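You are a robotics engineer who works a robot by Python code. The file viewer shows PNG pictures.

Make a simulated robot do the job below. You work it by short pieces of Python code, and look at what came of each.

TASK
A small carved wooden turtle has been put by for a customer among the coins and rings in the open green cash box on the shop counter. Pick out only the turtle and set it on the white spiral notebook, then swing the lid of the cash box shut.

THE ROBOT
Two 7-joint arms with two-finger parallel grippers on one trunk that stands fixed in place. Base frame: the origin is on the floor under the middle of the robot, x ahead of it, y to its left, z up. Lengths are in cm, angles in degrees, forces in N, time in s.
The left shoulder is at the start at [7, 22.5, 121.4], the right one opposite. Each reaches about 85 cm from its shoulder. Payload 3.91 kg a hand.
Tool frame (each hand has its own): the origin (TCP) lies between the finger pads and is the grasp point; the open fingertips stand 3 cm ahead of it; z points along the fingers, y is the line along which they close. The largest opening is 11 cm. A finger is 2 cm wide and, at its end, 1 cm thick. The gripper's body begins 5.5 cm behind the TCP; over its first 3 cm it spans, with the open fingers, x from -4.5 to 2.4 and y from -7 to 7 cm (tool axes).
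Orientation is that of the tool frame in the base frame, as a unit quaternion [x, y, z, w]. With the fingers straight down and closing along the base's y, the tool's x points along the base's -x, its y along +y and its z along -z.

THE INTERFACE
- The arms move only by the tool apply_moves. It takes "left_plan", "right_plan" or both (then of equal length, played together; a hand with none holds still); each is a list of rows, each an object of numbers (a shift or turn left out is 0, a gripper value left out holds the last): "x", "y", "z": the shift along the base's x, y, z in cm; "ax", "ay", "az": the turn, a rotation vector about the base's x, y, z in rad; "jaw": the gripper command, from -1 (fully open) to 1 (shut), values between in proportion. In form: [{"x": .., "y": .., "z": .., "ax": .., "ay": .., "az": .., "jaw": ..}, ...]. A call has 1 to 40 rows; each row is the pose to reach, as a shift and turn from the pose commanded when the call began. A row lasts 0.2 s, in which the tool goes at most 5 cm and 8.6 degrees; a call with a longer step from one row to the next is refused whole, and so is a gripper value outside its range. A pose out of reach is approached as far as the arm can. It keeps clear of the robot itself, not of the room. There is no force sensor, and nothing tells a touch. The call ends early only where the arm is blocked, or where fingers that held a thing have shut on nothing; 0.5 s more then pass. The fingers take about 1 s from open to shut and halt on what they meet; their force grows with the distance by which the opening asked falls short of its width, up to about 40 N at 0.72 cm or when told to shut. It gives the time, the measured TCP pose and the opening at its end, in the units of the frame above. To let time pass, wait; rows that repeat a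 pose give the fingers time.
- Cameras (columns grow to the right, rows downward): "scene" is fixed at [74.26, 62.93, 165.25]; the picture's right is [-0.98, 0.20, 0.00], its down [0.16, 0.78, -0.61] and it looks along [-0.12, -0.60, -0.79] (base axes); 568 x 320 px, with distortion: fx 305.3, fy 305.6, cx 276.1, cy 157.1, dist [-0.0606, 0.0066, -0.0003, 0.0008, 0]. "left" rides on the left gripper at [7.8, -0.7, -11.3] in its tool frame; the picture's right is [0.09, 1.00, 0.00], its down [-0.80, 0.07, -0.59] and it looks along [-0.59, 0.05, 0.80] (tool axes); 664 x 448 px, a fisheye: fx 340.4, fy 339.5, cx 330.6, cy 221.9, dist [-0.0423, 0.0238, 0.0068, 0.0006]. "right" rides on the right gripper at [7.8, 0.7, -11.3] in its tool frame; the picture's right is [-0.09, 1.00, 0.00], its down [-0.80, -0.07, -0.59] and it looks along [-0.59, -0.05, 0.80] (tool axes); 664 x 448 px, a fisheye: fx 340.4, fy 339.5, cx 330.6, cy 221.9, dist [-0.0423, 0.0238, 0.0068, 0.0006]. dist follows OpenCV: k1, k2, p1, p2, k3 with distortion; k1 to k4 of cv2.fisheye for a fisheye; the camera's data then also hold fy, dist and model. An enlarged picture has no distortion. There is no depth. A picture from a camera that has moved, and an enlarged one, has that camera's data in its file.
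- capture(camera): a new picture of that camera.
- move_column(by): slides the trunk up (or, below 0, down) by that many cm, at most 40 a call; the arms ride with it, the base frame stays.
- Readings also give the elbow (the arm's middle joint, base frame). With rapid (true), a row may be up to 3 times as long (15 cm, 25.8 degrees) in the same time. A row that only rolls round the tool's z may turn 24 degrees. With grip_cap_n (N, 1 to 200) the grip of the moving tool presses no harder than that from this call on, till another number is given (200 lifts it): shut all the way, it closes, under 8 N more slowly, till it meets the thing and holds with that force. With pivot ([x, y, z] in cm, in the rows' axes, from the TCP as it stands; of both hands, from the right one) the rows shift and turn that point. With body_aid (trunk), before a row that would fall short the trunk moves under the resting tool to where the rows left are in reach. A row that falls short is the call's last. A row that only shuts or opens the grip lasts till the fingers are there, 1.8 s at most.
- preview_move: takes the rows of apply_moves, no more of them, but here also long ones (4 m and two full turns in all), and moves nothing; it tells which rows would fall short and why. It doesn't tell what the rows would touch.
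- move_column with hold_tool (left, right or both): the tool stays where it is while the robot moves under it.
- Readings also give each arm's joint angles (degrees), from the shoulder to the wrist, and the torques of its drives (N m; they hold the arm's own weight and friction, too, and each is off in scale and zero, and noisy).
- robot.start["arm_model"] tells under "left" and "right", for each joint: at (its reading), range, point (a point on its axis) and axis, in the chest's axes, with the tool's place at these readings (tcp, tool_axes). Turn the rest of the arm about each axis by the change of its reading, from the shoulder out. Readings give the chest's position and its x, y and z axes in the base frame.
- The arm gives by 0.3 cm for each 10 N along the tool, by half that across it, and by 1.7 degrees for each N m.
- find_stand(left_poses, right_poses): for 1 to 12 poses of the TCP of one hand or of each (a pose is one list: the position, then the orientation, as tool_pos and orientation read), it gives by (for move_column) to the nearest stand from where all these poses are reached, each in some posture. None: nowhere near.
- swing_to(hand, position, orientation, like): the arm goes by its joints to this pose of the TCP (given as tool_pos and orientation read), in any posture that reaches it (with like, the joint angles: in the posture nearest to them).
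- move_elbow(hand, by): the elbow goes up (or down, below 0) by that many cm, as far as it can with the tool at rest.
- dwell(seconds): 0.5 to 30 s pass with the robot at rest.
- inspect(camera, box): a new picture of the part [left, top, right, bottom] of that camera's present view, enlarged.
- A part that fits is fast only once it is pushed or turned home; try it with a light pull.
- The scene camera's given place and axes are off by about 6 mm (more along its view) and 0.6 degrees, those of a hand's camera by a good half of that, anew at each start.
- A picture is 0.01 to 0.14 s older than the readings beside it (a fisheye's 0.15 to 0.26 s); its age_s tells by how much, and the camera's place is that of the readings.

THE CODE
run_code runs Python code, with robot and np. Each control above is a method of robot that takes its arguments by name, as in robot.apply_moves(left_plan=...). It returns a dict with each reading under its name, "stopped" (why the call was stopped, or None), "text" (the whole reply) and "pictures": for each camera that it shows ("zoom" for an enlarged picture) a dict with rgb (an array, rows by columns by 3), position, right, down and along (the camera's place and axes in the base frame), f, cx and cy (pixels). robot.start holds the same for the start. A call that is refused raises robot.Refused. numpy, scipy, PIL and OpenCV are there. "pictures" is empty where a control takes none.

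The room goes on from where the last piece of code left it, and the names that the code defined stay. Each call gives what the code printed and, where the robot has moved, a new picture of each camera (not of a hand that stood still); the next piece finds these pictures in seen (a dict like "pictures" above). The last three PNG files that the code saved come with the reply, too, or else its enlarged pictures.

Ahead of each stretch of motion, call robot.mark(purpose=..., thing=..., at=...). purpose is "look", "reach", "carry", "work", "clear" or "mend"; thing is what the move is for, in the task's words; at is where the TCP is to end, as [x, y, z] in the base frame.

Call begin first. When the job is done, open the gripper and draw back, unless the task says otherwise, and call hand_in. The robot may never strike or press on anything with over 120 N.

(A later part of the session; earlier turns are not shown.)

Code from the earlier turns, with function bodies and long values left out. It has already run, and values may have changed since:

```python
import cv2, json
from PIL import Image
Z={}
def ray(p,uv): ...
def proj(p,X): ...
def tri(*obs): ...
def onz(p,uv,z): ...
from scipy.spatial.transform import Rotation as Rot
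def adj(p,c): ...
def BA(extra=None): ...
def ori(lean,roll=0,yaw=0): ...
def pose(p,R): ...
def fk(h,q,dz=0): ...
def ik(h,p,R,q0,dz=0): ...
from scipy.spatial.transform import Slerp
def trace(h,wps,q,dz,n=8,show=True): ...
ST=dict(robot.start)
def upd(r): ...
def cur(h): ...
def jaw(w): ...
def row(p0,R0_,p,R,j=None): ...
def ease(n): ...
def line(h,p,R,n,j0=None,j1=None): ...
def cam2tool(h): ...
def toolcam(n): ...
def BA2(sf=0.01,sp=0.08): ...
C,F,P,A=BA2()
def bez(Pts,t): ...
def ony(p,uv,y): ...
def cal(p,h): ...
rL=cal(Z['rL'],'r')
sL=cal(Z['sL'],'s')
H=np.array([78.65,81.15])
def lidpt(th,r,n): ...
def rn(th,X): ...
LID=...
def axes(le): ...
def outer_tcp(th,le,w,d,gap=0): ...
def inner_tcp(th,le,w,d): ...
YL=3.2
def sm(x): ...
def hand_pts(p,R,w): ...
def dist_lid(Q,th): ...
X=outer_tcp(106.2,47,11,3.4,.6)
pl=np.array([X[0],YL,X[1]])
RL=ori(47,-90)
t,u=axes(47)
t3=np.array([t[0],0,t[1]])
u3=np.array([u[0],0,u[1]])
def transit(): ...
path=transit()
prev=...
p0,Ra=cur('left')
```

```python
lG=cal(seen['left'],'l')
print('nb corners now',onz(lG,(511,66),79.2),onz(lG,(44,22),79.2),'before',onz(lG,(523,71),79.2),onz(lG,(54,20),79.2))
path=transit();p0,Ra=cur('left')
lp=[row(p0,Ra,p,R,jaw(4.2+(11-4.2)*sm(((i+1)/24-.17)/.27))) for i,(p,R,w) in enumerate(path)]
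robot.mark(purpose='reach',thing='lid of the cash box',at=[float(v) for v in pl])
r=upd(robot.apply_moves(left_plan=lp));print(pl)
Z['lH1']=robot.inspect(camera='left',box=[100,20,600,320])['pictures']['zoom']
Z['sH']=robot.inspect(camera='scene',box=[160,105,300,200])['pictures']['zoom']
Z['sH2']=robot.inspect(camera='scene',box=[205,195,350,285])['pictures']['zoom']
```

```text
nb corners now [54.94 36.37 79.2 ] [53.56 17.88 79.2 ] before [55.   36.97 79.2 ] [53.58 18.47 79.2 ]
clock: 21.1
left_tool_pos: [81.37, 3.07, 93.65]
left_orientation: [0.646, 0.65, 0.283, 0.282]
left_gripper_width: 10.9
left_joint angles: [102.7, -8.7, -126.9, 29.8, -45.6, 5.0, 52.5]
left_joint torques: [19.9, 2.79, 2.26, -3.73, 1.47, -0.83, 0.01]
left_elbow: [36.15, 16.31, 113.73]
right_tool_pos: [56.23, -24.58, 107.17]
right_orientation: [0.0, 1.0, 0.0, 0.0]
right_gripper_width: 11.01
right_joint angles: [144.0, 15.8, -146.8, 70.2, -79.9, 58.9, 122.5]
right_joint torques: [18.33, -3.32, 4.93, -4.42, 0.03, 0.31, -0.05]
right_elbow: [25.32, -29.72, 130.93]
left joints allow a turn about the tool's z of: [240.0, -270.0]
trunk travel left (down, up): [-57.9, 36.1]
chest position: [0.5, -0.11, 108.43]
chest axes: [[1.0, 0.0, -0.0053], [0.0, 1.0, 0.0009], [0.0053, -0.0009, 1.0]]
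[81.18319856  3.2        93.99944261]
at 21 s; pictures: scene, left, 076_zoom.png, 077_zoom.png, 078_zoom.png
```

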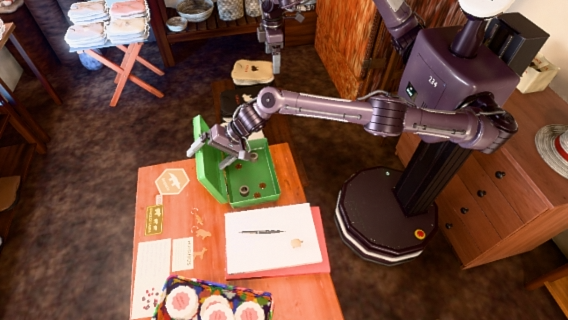

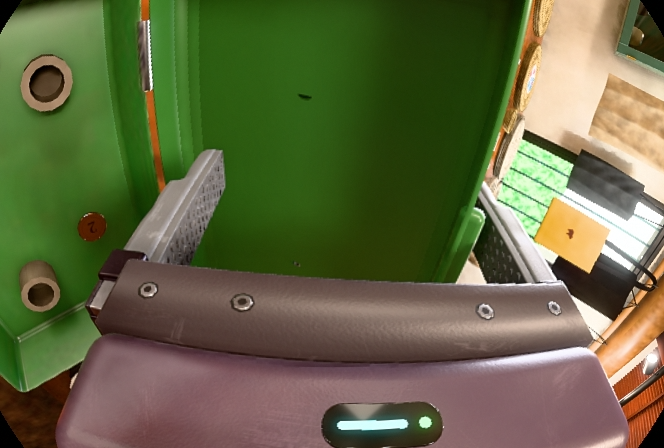

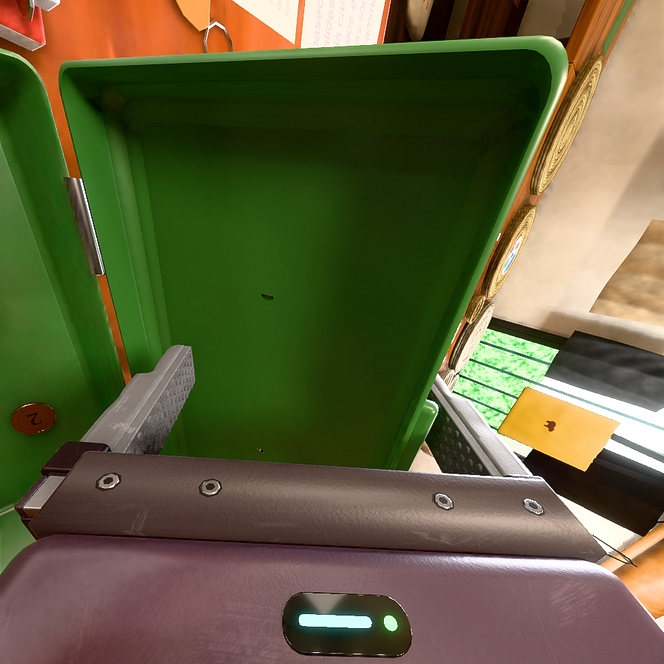

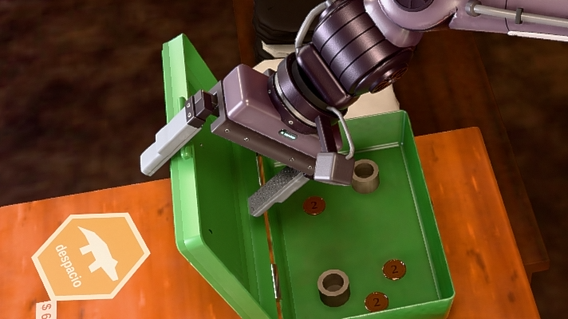

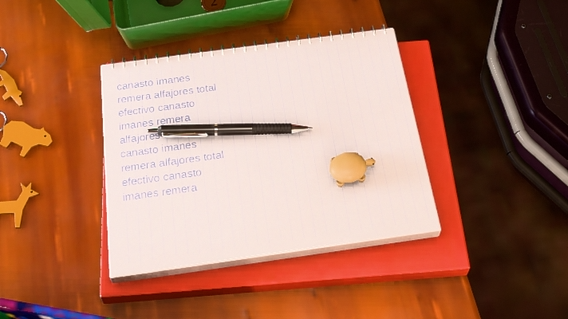

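```python
from scipy.interpolate import PchipInterpolator
lH=cal(Z['lH1'],'l');im=np.ascontiguousarray(lH['rgb']).copy()
def draw(im,cam,th,ys=(4.5,13.4)):
    for y in ys:
        q=np.array([proj(cam,[*(lambda a:(a[0],y,a[1]))(lidpt(th,*k))]) for k in LID]).round().astype(np.int32)
        cv2.polylines(im,[q],True,(255,255,0),1)
draw(im,lH,106.2);Image.fromarray(im).save('ov.png')
print('hinge',proj(lH,[78.65,10.09,81.15]),'pin',proj(lH,P['lid pin +y']))
p0,Ra=cur('left')
# keys: lid angle, lean, opening, TCP
K=[(111,47,11,p0[[0,2]]),
(106.2,47,11,outer_tcp(106.2,47,11,2.75)),
(98,47,11,outer_tcp(98,47,11,2.6)),
]
print(K)
for th in (106.2,100,95,90,85,80,75,70,60,50,40,30,20,10,5,0):
    le=np.interp(th,[5,50],[58,47])
    print(th,outer_tcp(th,le,4.5,2.3).round(2),inner_tcp(th,le,4.5,2.3).round(2))
```

```text
hinge [ 72.00468069 168.90219526] pin [267.56230547 292.00886938]
[(111, 47, 11, array([81.37, 93.65])), (106.2, 47, 11, array([80.29861964, 94.00392932])), (98, 47, 11, array([77.74910176, 94.73165082]))]
106.2 [82.19 96.69] [84.13 99.56]
100 [80.35 97.19] [ 82.3  100.03]
95 [78.83 97.45] [ 80.81 100.26]
90 [77.42 97.71] [ 79.3  100.37]
85 [76.01 97.84] [ 77.8  100.34]
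80 [74.61 97.83] [ 76.31 100.19]
75 [73.22 97.69] [74.85 99.91]
70 [71.86 97.42] [73.42 99.5 ]
60 [69.25 96.47] [70.72 98.31]
50 [66.87 95.03] [68.3  96.67]
40 [64.74 93.05] [66.1  94.63]
30 [62.97 90.69] [64.3  92.24]
20 [61.64 88.03] [62.89 89.5 ]
10 [60.77 85.15] [61.98 86.57]
5 [60.52 83.65] [61.72 85.06]
0 [60.41 82.14] [61.65 83.53]
at 21 s; pictures: ov.png
```

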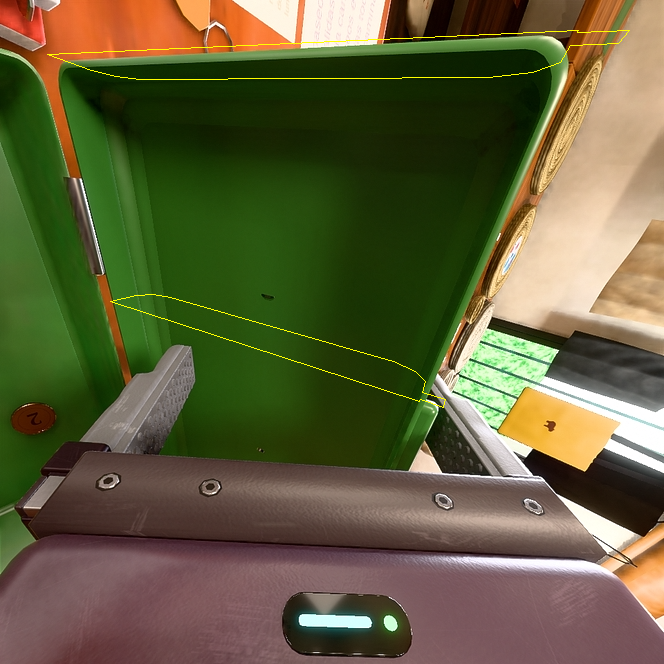

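```python
ths=[106.2,104.5,102.3,99.8,97.2,94.6,92,89.4,86.8,84.2,81.5,78.5,75,71,66.5,61.5,56,50,44,38,32.5,27.5,23,19.5,17,15.7,15.3]
ws=np.interp(ths,[84.2,102.3],[4.5,11])
path=[]
c0=outer_tcp(106.2,47,11,2.75)
for f in (.15,.5): path.append((None,47,11,p0[[0,2]]*(1-f)+c0*f))
for th,w in zip(ths,ws):
    le=47+11*sm((62-th)/(62-15.3));d=np.interp(th,[15,60,84,106.2],[2.7,2.4,2.55,2.75])
    path.append((th,le,w,outer_tcp(th,le,w,d,np.interp(th,[15,40,55],[.55,.45,0]))))
cv=np.full((900,1100,3),255,np.uint8);px=lambda q:(int((q[0]-52)*28),int((106-q[1])*28))
def fing(X,le,w,s):
    t,u=axes(le);return [X+3*t+s*w/2*u,X+3*t+s*(w/2+1)*u,X-5.5*t+s*(w/2+1.5)*u,X-5.5*t+s*w/2*u]
def gap(th,f):
    poly=np.array([lidpt(th,*q) for q in LID],np.float32);fp=np.array(f,np.float32)
    return min([-cv2.pointPolygonTest(poly,tuple(map(float,q)),True) for q in f]+[-cv2.pointPolygonTest(fp,tuple(map(float,q)),True) for q in poly])
for i,(th,le,w,X) in enumerate(path):
    if th is None: continue
    a=th
    while a>0 and gap(a,fing(X,le,w,-1))>0.02:a-=.2
    t,u=axes(le)
    print(th,round(le,1),round(w,1),X.round(2),'upper gap',round(gap(th,fing(X,le,w,1)),2),'rests on lower at',round(a,1),'lower tip',(X+3*t-w/2*u).round(2),'d',round((X+3*t-lidpt(a,17.5,.1))@t,2))
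    if i in(2,11,18,22,28):
        cv2.polylines(cv,[np.array([px(lidpt(th if th>78 else a,*q)) for q in LID])],True,(0,150,0),1)
        for s in(-1,1):cv2.polylines(cv,[np.array([px(q) for q in fing(X,le,w,s)])],True,(i*9,0,255-i*9),1)
cv2.rectangle(cv,px((61.9,81.05)),px((78.4,75.9)),(0,100,0),1);Image.fromarray(cv).save('plan.png')
wl=[q[2] for q in path];wl=wl[1:]+wl[-1:]
lp=[row(p0,Ra,[X[0],YL,X[1]],ori(le,-90),jaw(wn)) for (th,le,w,X),wn in zip(path,wl)]
print(robot.preview_move(left_plan=lp)['text'])
```

```text
106.2 47.0 11.0 [80.3 94. ] upper gap 0.0 rests on lower at 90.8 lower tip [78.74 87.94] d 7.12
104.5 47.0 11.0 [79.79 94.17] upper gap 0.0 rests on lower at 86.7 lower tip [78.23 88.1 ] d 7.53
102.3 47.0 11.0 [79.12 94.37] upper gap -0.0 rests on lower at 81.5 lower tip [77.57 88.3 ] d 7.96
99.8 47.0 10.1 [78.67 94.89] upper gap 0.0 rests on lower at 81.2 lower tip [77.41 89.15] d 7.33
97.2 47.0 9.2 [78.18 95.4 ] upper gap -0.0 rests on lower at 81.0 lower tip [77.25 90.  ] d 6.67
94.6 47.0 8.2 [77.69 95.87] upper gap -0.0 rests on lower at 80.8 lower tip [77.08 90.81] d 6.03
92 47.0 7.3 [77.26 96.37] upper gap -0.0 rests on lower at 81.0 lower tip [76.97 91.66] d 5.33
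89.4 47.0 6.4 [76.83 96.84] upper gap 0.0 rests on lower at 81.0 lower tip [76.86 92.47] d 4.7
86.8 47.0 5.4 [76.4  97.28] upper gap -0.0 rests on lower at 81.0 lower tip [76.74 93.25] d 4.09
84.2 47.0 4.5 [75.97 97.68] upper gap 0.0 rests on lower at 81.0 lower tip [76.63 93.98] d 3.5
81.5 47.0 4.5 [75.2  97.69] upper gap 0.0 rests on lower at 77.7 lower tip [75.86 94.  ] d 3.53
78.5 47.0 4.5 [74.35 97.66] upper gap -0.0 rests on lower at 74.1 lower tip [75.01 93.97] d 3.53
75 47.0 4.5 [73.36 97.56] upper gap -0.0 rests on lower at 70.0 lower tip [74.02 93.87] d 3.49
71 47.0 4.5 [72.25 97.37] upper gap -0.0 rests on lower at 65.4 lower tip [72.91 93.68] d 3.4
66.5 47.0 4.5 [71.03 97.05] upper gap 0.0 rests on lower at 60.3 lower tip [71.69 93.36] d 3.26
61.5 47.0 4.5 [69.71 96.57] upper gap -0.02 rests on lower at 54.7 lower tip [70.37 92.88] d 3.06
56 47.5 4.5 [68.35 95.85] upper gap -0.09 rests on lower at 48.8 lower tip [69.04 92.16] d 2.86
50 48.8 4.5 [67.06 94.96] upper gap -0.04 rests on lower at 43.2 lower tip [67.83 91.29] d 2.67
44 50.6 4.5 [65.88 93.93] upper gap 0.03 rests on lower at 37.8 lower tip [66.77 90.29] d 2.52
38 52.7 4.5 [64.79 92.72] upper gap 0.07 rests on lower at 32.4 lower tip [65.81 89.12] d 2.4
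32.5 54.6 4.5 [63.84 91.43] upper gap 0.01 rests on lower at 27.1 lower tip [64.98 87.86] d 2.3
27.5 56.1 4.5 [63.09 90.19] upper gap -0.07 rests on lower at 22.3 lower tip [64.33 86.65] d 2.21
23 57.2 4.5 [62.52 89.01] upper gap -0.16 rests on lower at 18.0 lower tip [63.82 85.49] d 2.13
19.5 57.7 4.5 [62.14 88.06] upper gap -0.26 rests on lower at 14.7 lower tip [63.48 84.56] d 2.07
17 58.0 4.5 [61.91 87.37] upper gap -0.35 rests on lower at 12.2 lower tip [63.26 83.87] d 2.0
15.7 58.0 4.5 [61.8  87.01] upper gap -0.4 rests on lower at 10.9 lower tip [63.15 83.51] d 1.97
15.3 58.0 4.5 [61.77 86.9 ] upper gap -0.42 rests on lower at 10.5 lower tip [63.12 83.4 ] d 1.96
every row is in reach
at 21 s; pictures: scene, plan.png
```

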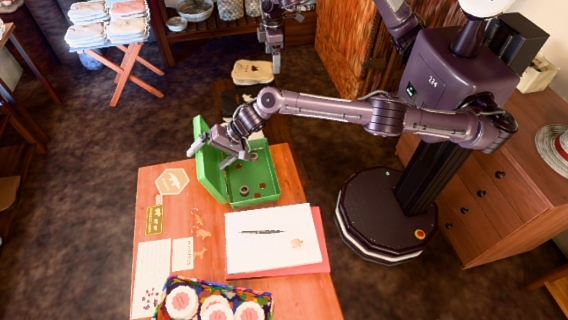

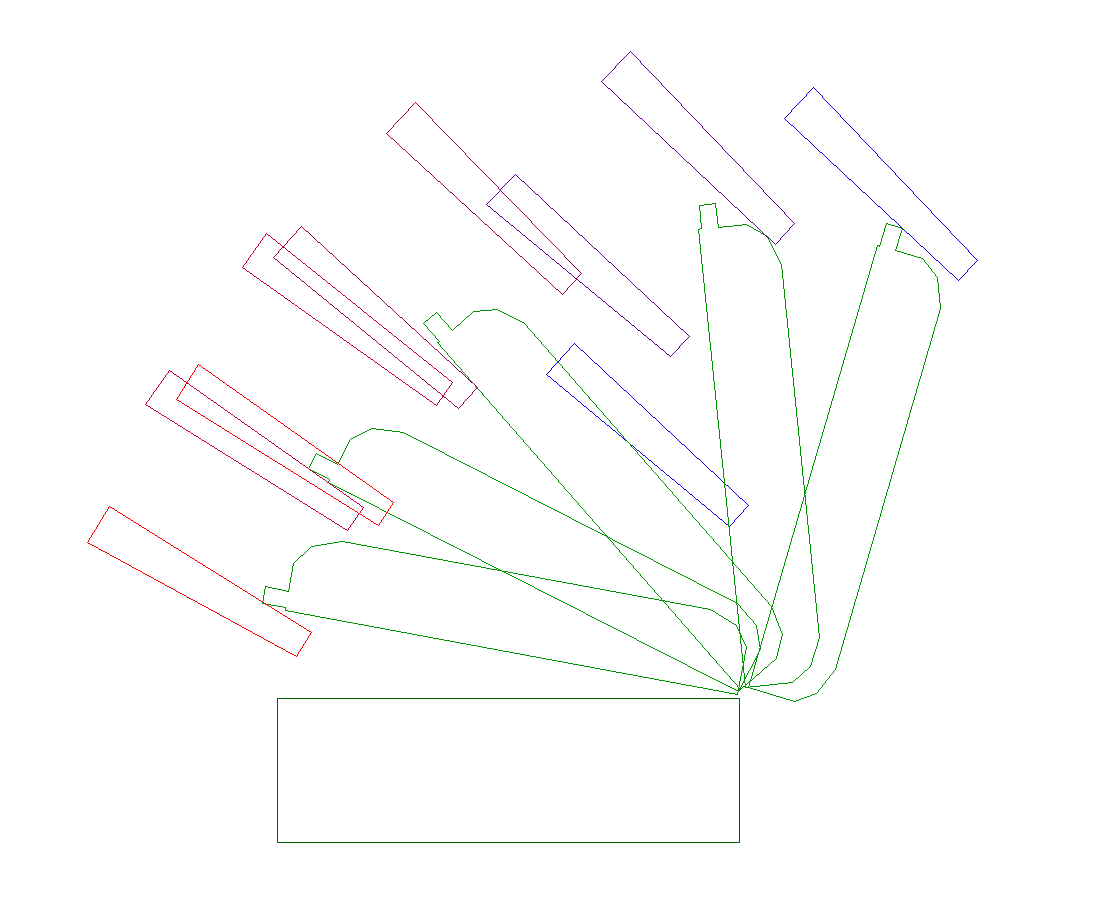

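```python
robot.mark(purpose='work',thing='lid of the cash box',at=[61.8,YL,86.9])
r=upd(robot.apply_moves(left_plan=lp))
Z['lI1']=robot.inspect(camera='left',box=[200,40,500,300])['pictures']['zoom']
Z['sI']=robot.inspect(camera='scene',box=[190,120,340,220])['pictures']['zoom']
Z['rI']=robot.inspect(camera='right',box=[420,50,620,240])['pictures']['zoom']
```

```text
clock: 27.2
left_tool_pos: [61.4, 3.23, 86.96]
left_orientation: [0.62, 0.617, 0.341, 0.343]
left_gripper_width: 4.5
left_joint angles: [110.6, 14.0, -122.1, 100.4, -53.7, -42.9, 82.5]
left_joint torques: [15.82, 2.61, 5.56, -2.11, 0.52, -1.76, 0.0]
left_elbow: [34.68, 28.19, 117.9]
right_tool_pos: [56.22, -24.54, 107.18]
right_orientation: [0.0, 1.0, 0.0, 0.0]
right_gripper_width: 11.01
right_joint angles: [143.9, 15.6, -146.9, 69.9, -80.0, 59.1, 122.3]
right_joint torques: [18.6, -3.55, 4.71, -4.61, 0.0, 0.45, -0.01]
right_elbow: [25.39, -29.65, 131.07]
left joints allow a turn about the tool's z of: [270.0, -280.0]
trunk travel left (down, up): [-57.9, 36.1]
chest position: [0.41, -0.1, 108.42]
chest axes: [[1.0, 0.0, -0.0048], [0.0, 1.0, 0.0006], [0.0048, -0.0006, 1.0]]
at 27 s; pictures: scene, left, 083_zoom.png, 084_zoom.png, 085_zoom.png
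```

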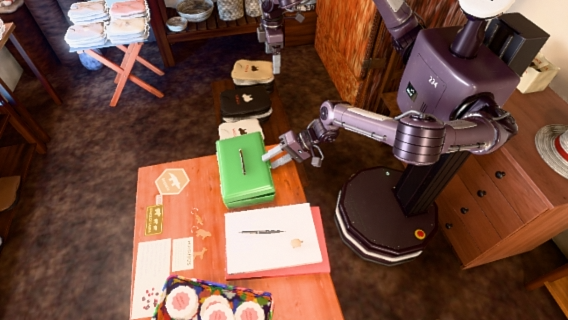

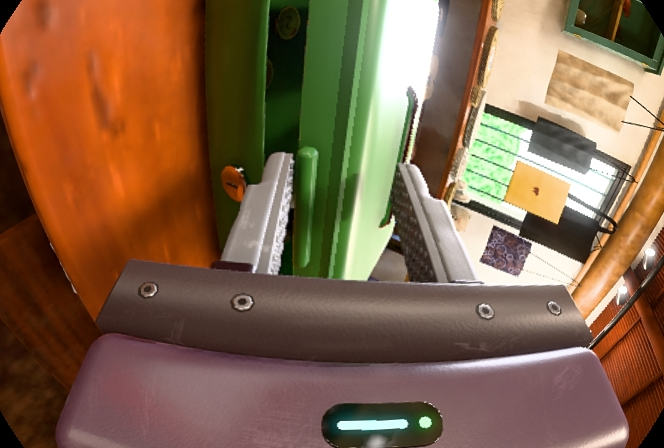

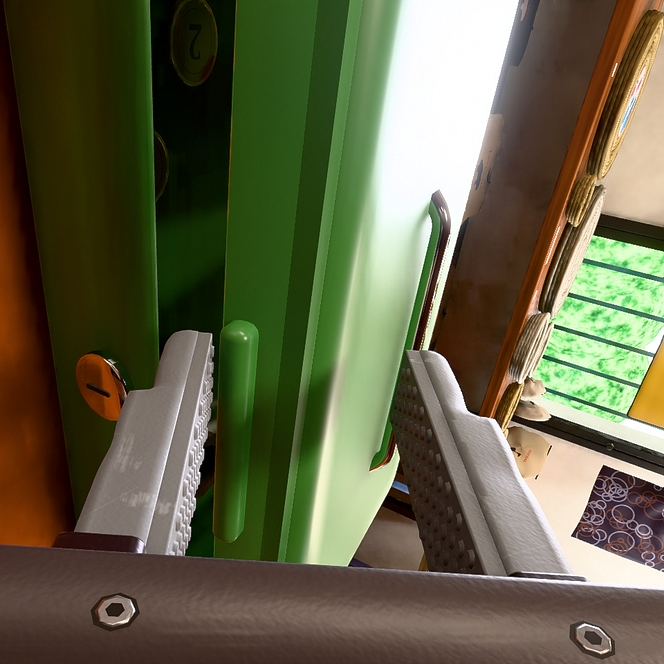

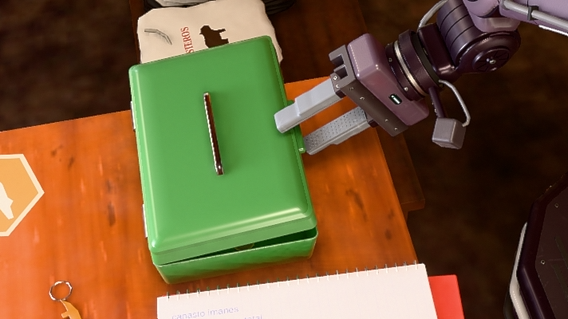

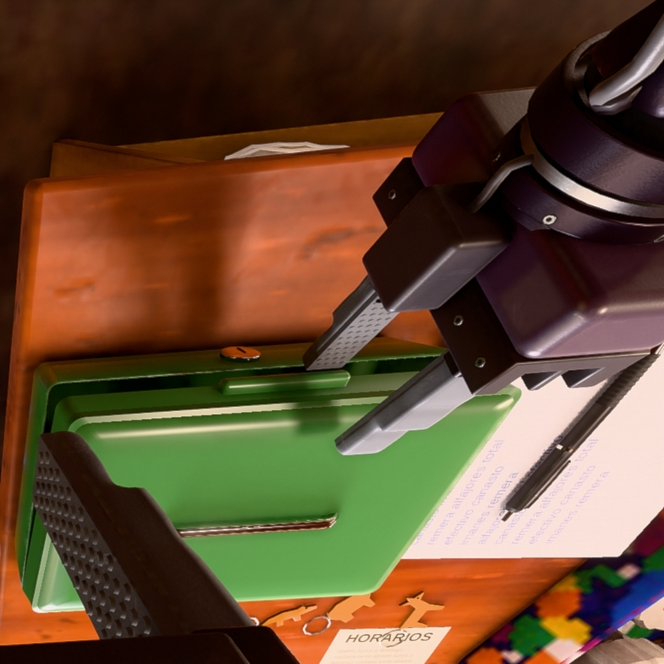

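```python
lI=cal(Z['lI1'],'l');rI=cal(Z['rI'],'r');sI=cal(Z['sI'],'s')
print('lock',tri((lI,(98,390)),(rI,(240,351))))
print('tab +y',tri((lI,(238,330)),(rI,(346,377)),(sI,(302,151))),'tab -y',tri((lI,(229,536)),(rI,(223,385))))
print('box rim',ony(lI,(157,300),4.5),ony(lI,(157,330),3.5), [ (lambda o,d:(o+d*(61.9-o[0])/d[0]).round(2))(*ray(lI,uv)) for uv in [(153,20),(158,340),(235,20),(223,330)]])
p0,Ra=cur('left');print('lower tip',p0+Ra.apply([0,-2.25,3]),'upper',p0+Ra.apply([0,2.25,3]))
```

```text
lock (array([62.97,  0.92, 79.11]), [0.04, 0.04])
tab +y (array([63.34,  4.36, 83.75]), [0.13, 0.11, 0.13]) tab -y (array([63.12, -2.4 , 83.87]), [0.02, 0.02])
box rim [62.84  4.5  81.61] [63.13  3.5  81.31] [array([61.9 , 10.17, 82.59]), array([61.9 ,  4.06, 82.45]), array([61.9 , 10.33, 84.32]), array([61.9 ,  4.92, 84.29])]
lower tip [62.74452848  3.22168559 83.45933235] upper [65.13706856  3.21113174 87.27058418]
at 27 s; pictures: none, as the robot has not moved
```

```python
p0,Ra=cur('left');pe=p0+[-0.15,0,-2.7]
lp=line('left',pe,Ra,8)
robot.mark(purpose='work',thing='lid of the cash box',at=[float(v) for v in pe])
r=upd(robot.apply_moves(left_plan=lp))
Z['lJ1']=robot.inspect(camera='left',box=[200,40,500,300])['pictures']['zoom']
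Z['sJ']=robot.inspect(camera='scene',box=[190,130,330,220])['pictures']['zoom']
Z['rJ']=robot.inspect(camera='right',box=[420,70,620,250])['pictures']['zoom']
```

```text
clock: 29.9
left_tool_pos: [61.49, 3.26, 84.42]
left_orientation: [0.621, 0.616, 0.343, 0.342]
left_gripper_width: 4.5
left_joint angles: [108.0, 12.6, -124.7, 98.8, -50.5, -45.0, 82.1]
left_joint torques: [14.92, 1.56, 5.16, -0.95, 0.14, -1.14, 0.04]
left_elbow: [35.53, 27.42, 116.45]
right_tool_pos: [56.23, -24.55, 107.17]
right_orientation: [0.0, 1.0, 0.0, 0.0]
right_gripper_width: 11.01
right_joint angles: [143.9, 15.7, -146.9, 70.0, -80.0, 59.0, 122.4]
right_joint torques: [19.34, -3.95, 4.58, -4.73, 0.05, 0.35, -0.02]
right_elbow: [25.55, -29.77, 131.13]
left joints allow a turn about the tool's z of: [270.0, -280.0]
trunk travel left (down, up): [-57.9, 36.1]
chest position: [0.41, -0.11, 108.46]
chest axes: [[1.0, 0.0, -0.0048], [0.0, 1.0, 0.0006], [0.0048, -0.0006, 1.0]]
at 30 s; pictures: scene, left, 088_zoom.png, 089_zoom.png, 090_zoom.png
```

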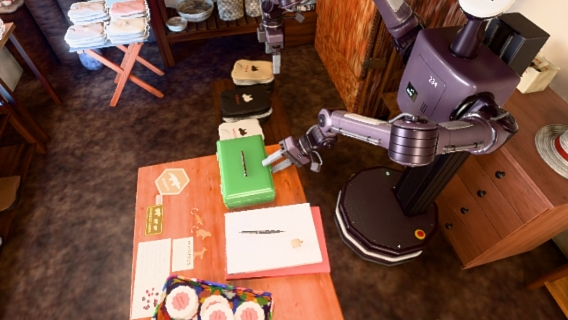

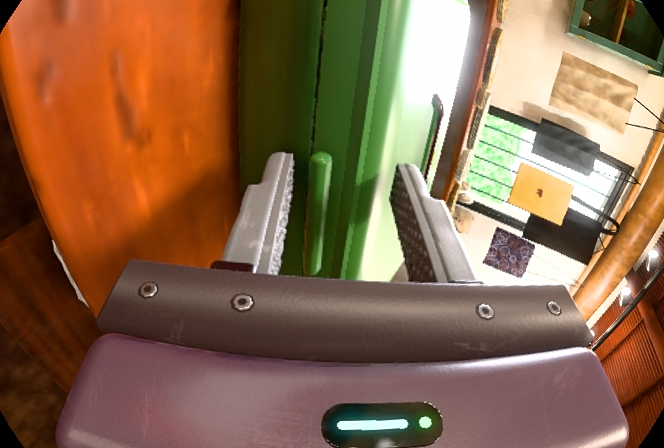

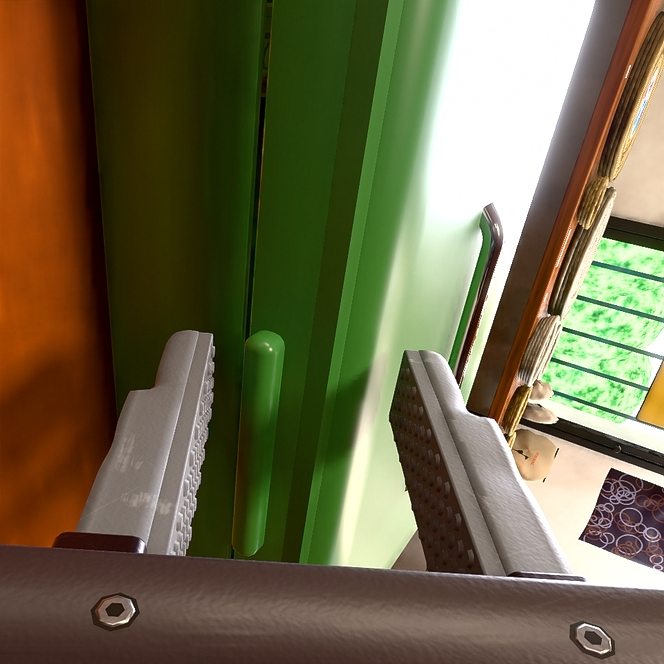

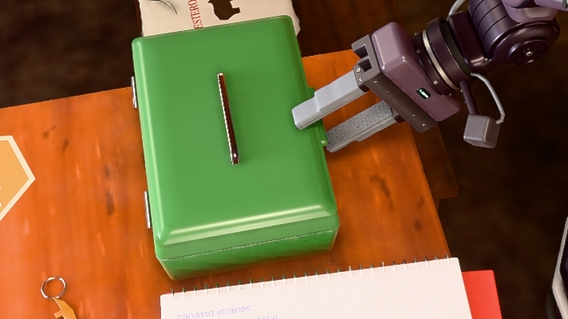

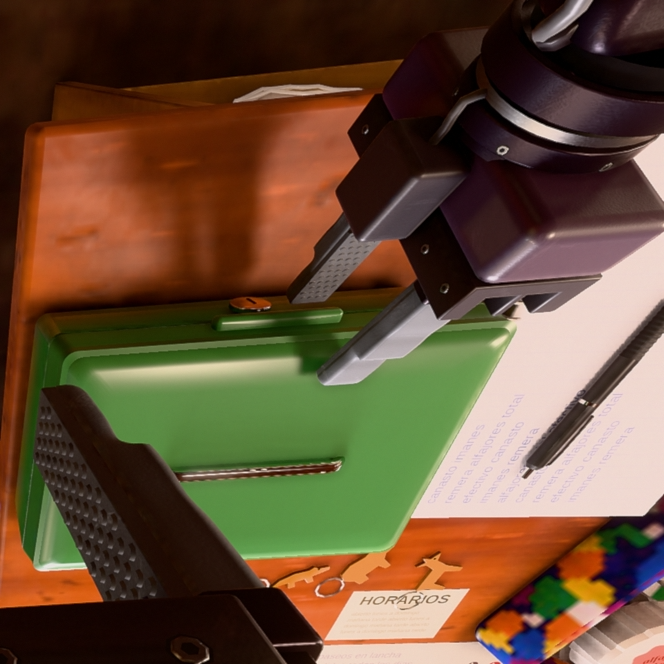

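```python
Z['sK']=robot.inspect(camera='scene',box=[215,178,290,215])['pictures']['zoom']
Z['lK']=robot.inspect(camera='left',box=[270,2,380,112])['pictures']['zoom']
lJ=cal(Z['lJ1'],'l');rJ=cal(Z['rJ'],'r');sJ=cal(Z['sJ'],'s')
print('tab',tri((lJ,(264,342)),(rJ,(339,314)),(sJ,(324,142))))
print('hinge +y',onz(sJ,(150,229),81.15),'hinge -y',onz(sJ,(132,77),81.15))
```

```text
tab (array([63.13,  4.29, 81.97]), [0.11, 0.11, 0.12])
hinge +y [80.53  9.85 81.15] hinge -y [80.44 -8.27 81.15]
at 30 s; pictures: 092_zoom.png, 093_zoom.png
```

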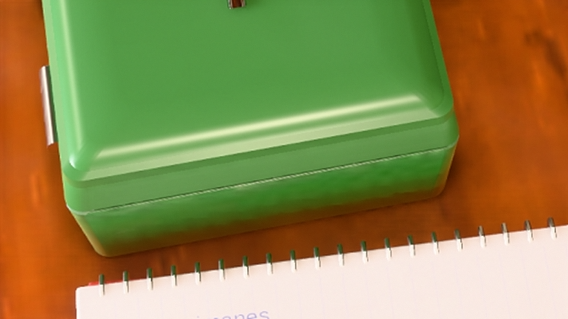

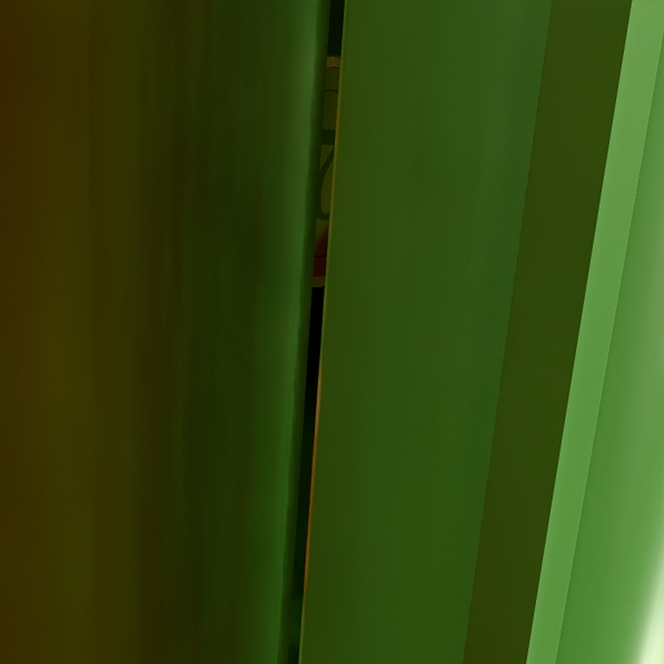

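```python
p0,Ra=cur('left');pe=p0+[-9,0,10];ctrl=[p0,p0+[-5,0,2],pe];N=9
lp=[row(p0,Ra,bez(ctrl,s),Ra,jaw(4.5+6.5*sm(((i+1)/N-.15)/.6))) for i,s in enumerate(ease(N))]
pv=robot.preview_move(left_plan=lp)['text'];print(pv)
if 'every row' in pv:
    robot.mark(purpose='clear',thing='lid of the cash box',at=[float(v) for v in pe])
    r=upd(robot.apply_moves(left_plan=lp))
    robot.inspect(camera='scene',box=[120,120,360,320])
    robot.inspect(camera='scene',box=[205,175,350,285])
```

```text
every row is in reach
clock: 32.2
left_tool_pos: [52.6, 3.38, 94.37]
left_orientation: [0.621, 0.617, 0.344, 0.341]
left_gripper_width: 11.0
left_joint angles: [125.5, 12.6, -117.0, 119.3, -72.5, -34.7, 106.2]
left_joint torques: [11.95, 2.94, 4.42, -2.19, -0.79, -1.01, -0.02]
left_elbow: [31.68, 27.33, 124.84]
right_tool_pos: [56.23, -24.54, 107.15]
right_orientation: [0.0, 1.0, 0.0, 0.0]
right_gripper_width: 11.01
right_joint angles: [143.7, 15.6, -146.9, 69.9, -79.9, 59.0, 122.4]
right_joint torques: [19.15, -3.98, 5.26, -4.4, 0.0, 0.34, -0.04]
right_elbow: [25.7, -29.16, 131.01]
left joints allow a turn about the tool's z of: [220.0, -70.0]
trunk travel left (down, up): [-57.9, 36.1]
chest position: [0.5, -0.0, 108.44]
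chest axes: [[1.0, 0.0, -0.0044], [0.0, 1.0, 0.0005], [0.0044, -0.0005, 1.0]]
at 32 s; pictures: scene, left, 096_zoom.png, 097_zoom.png
```

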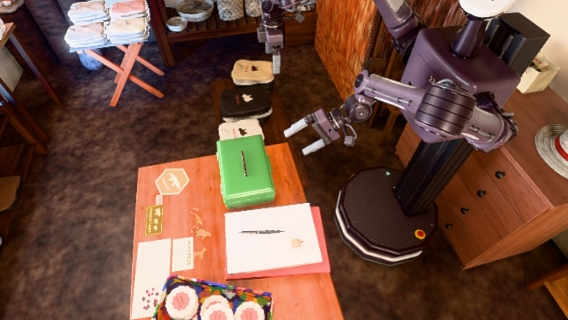

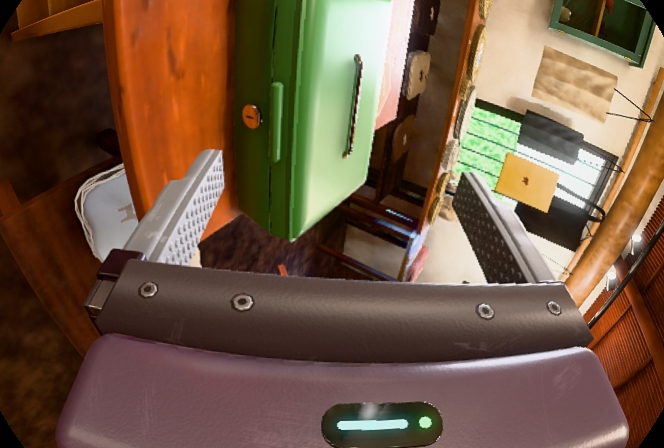

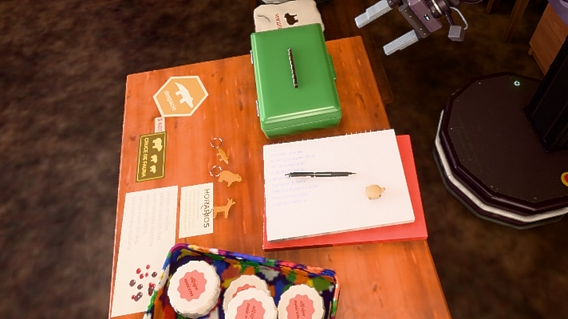

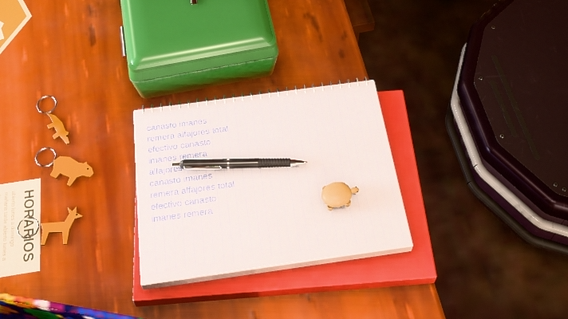

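Request:
hand_in()

```text
Handed in.
```

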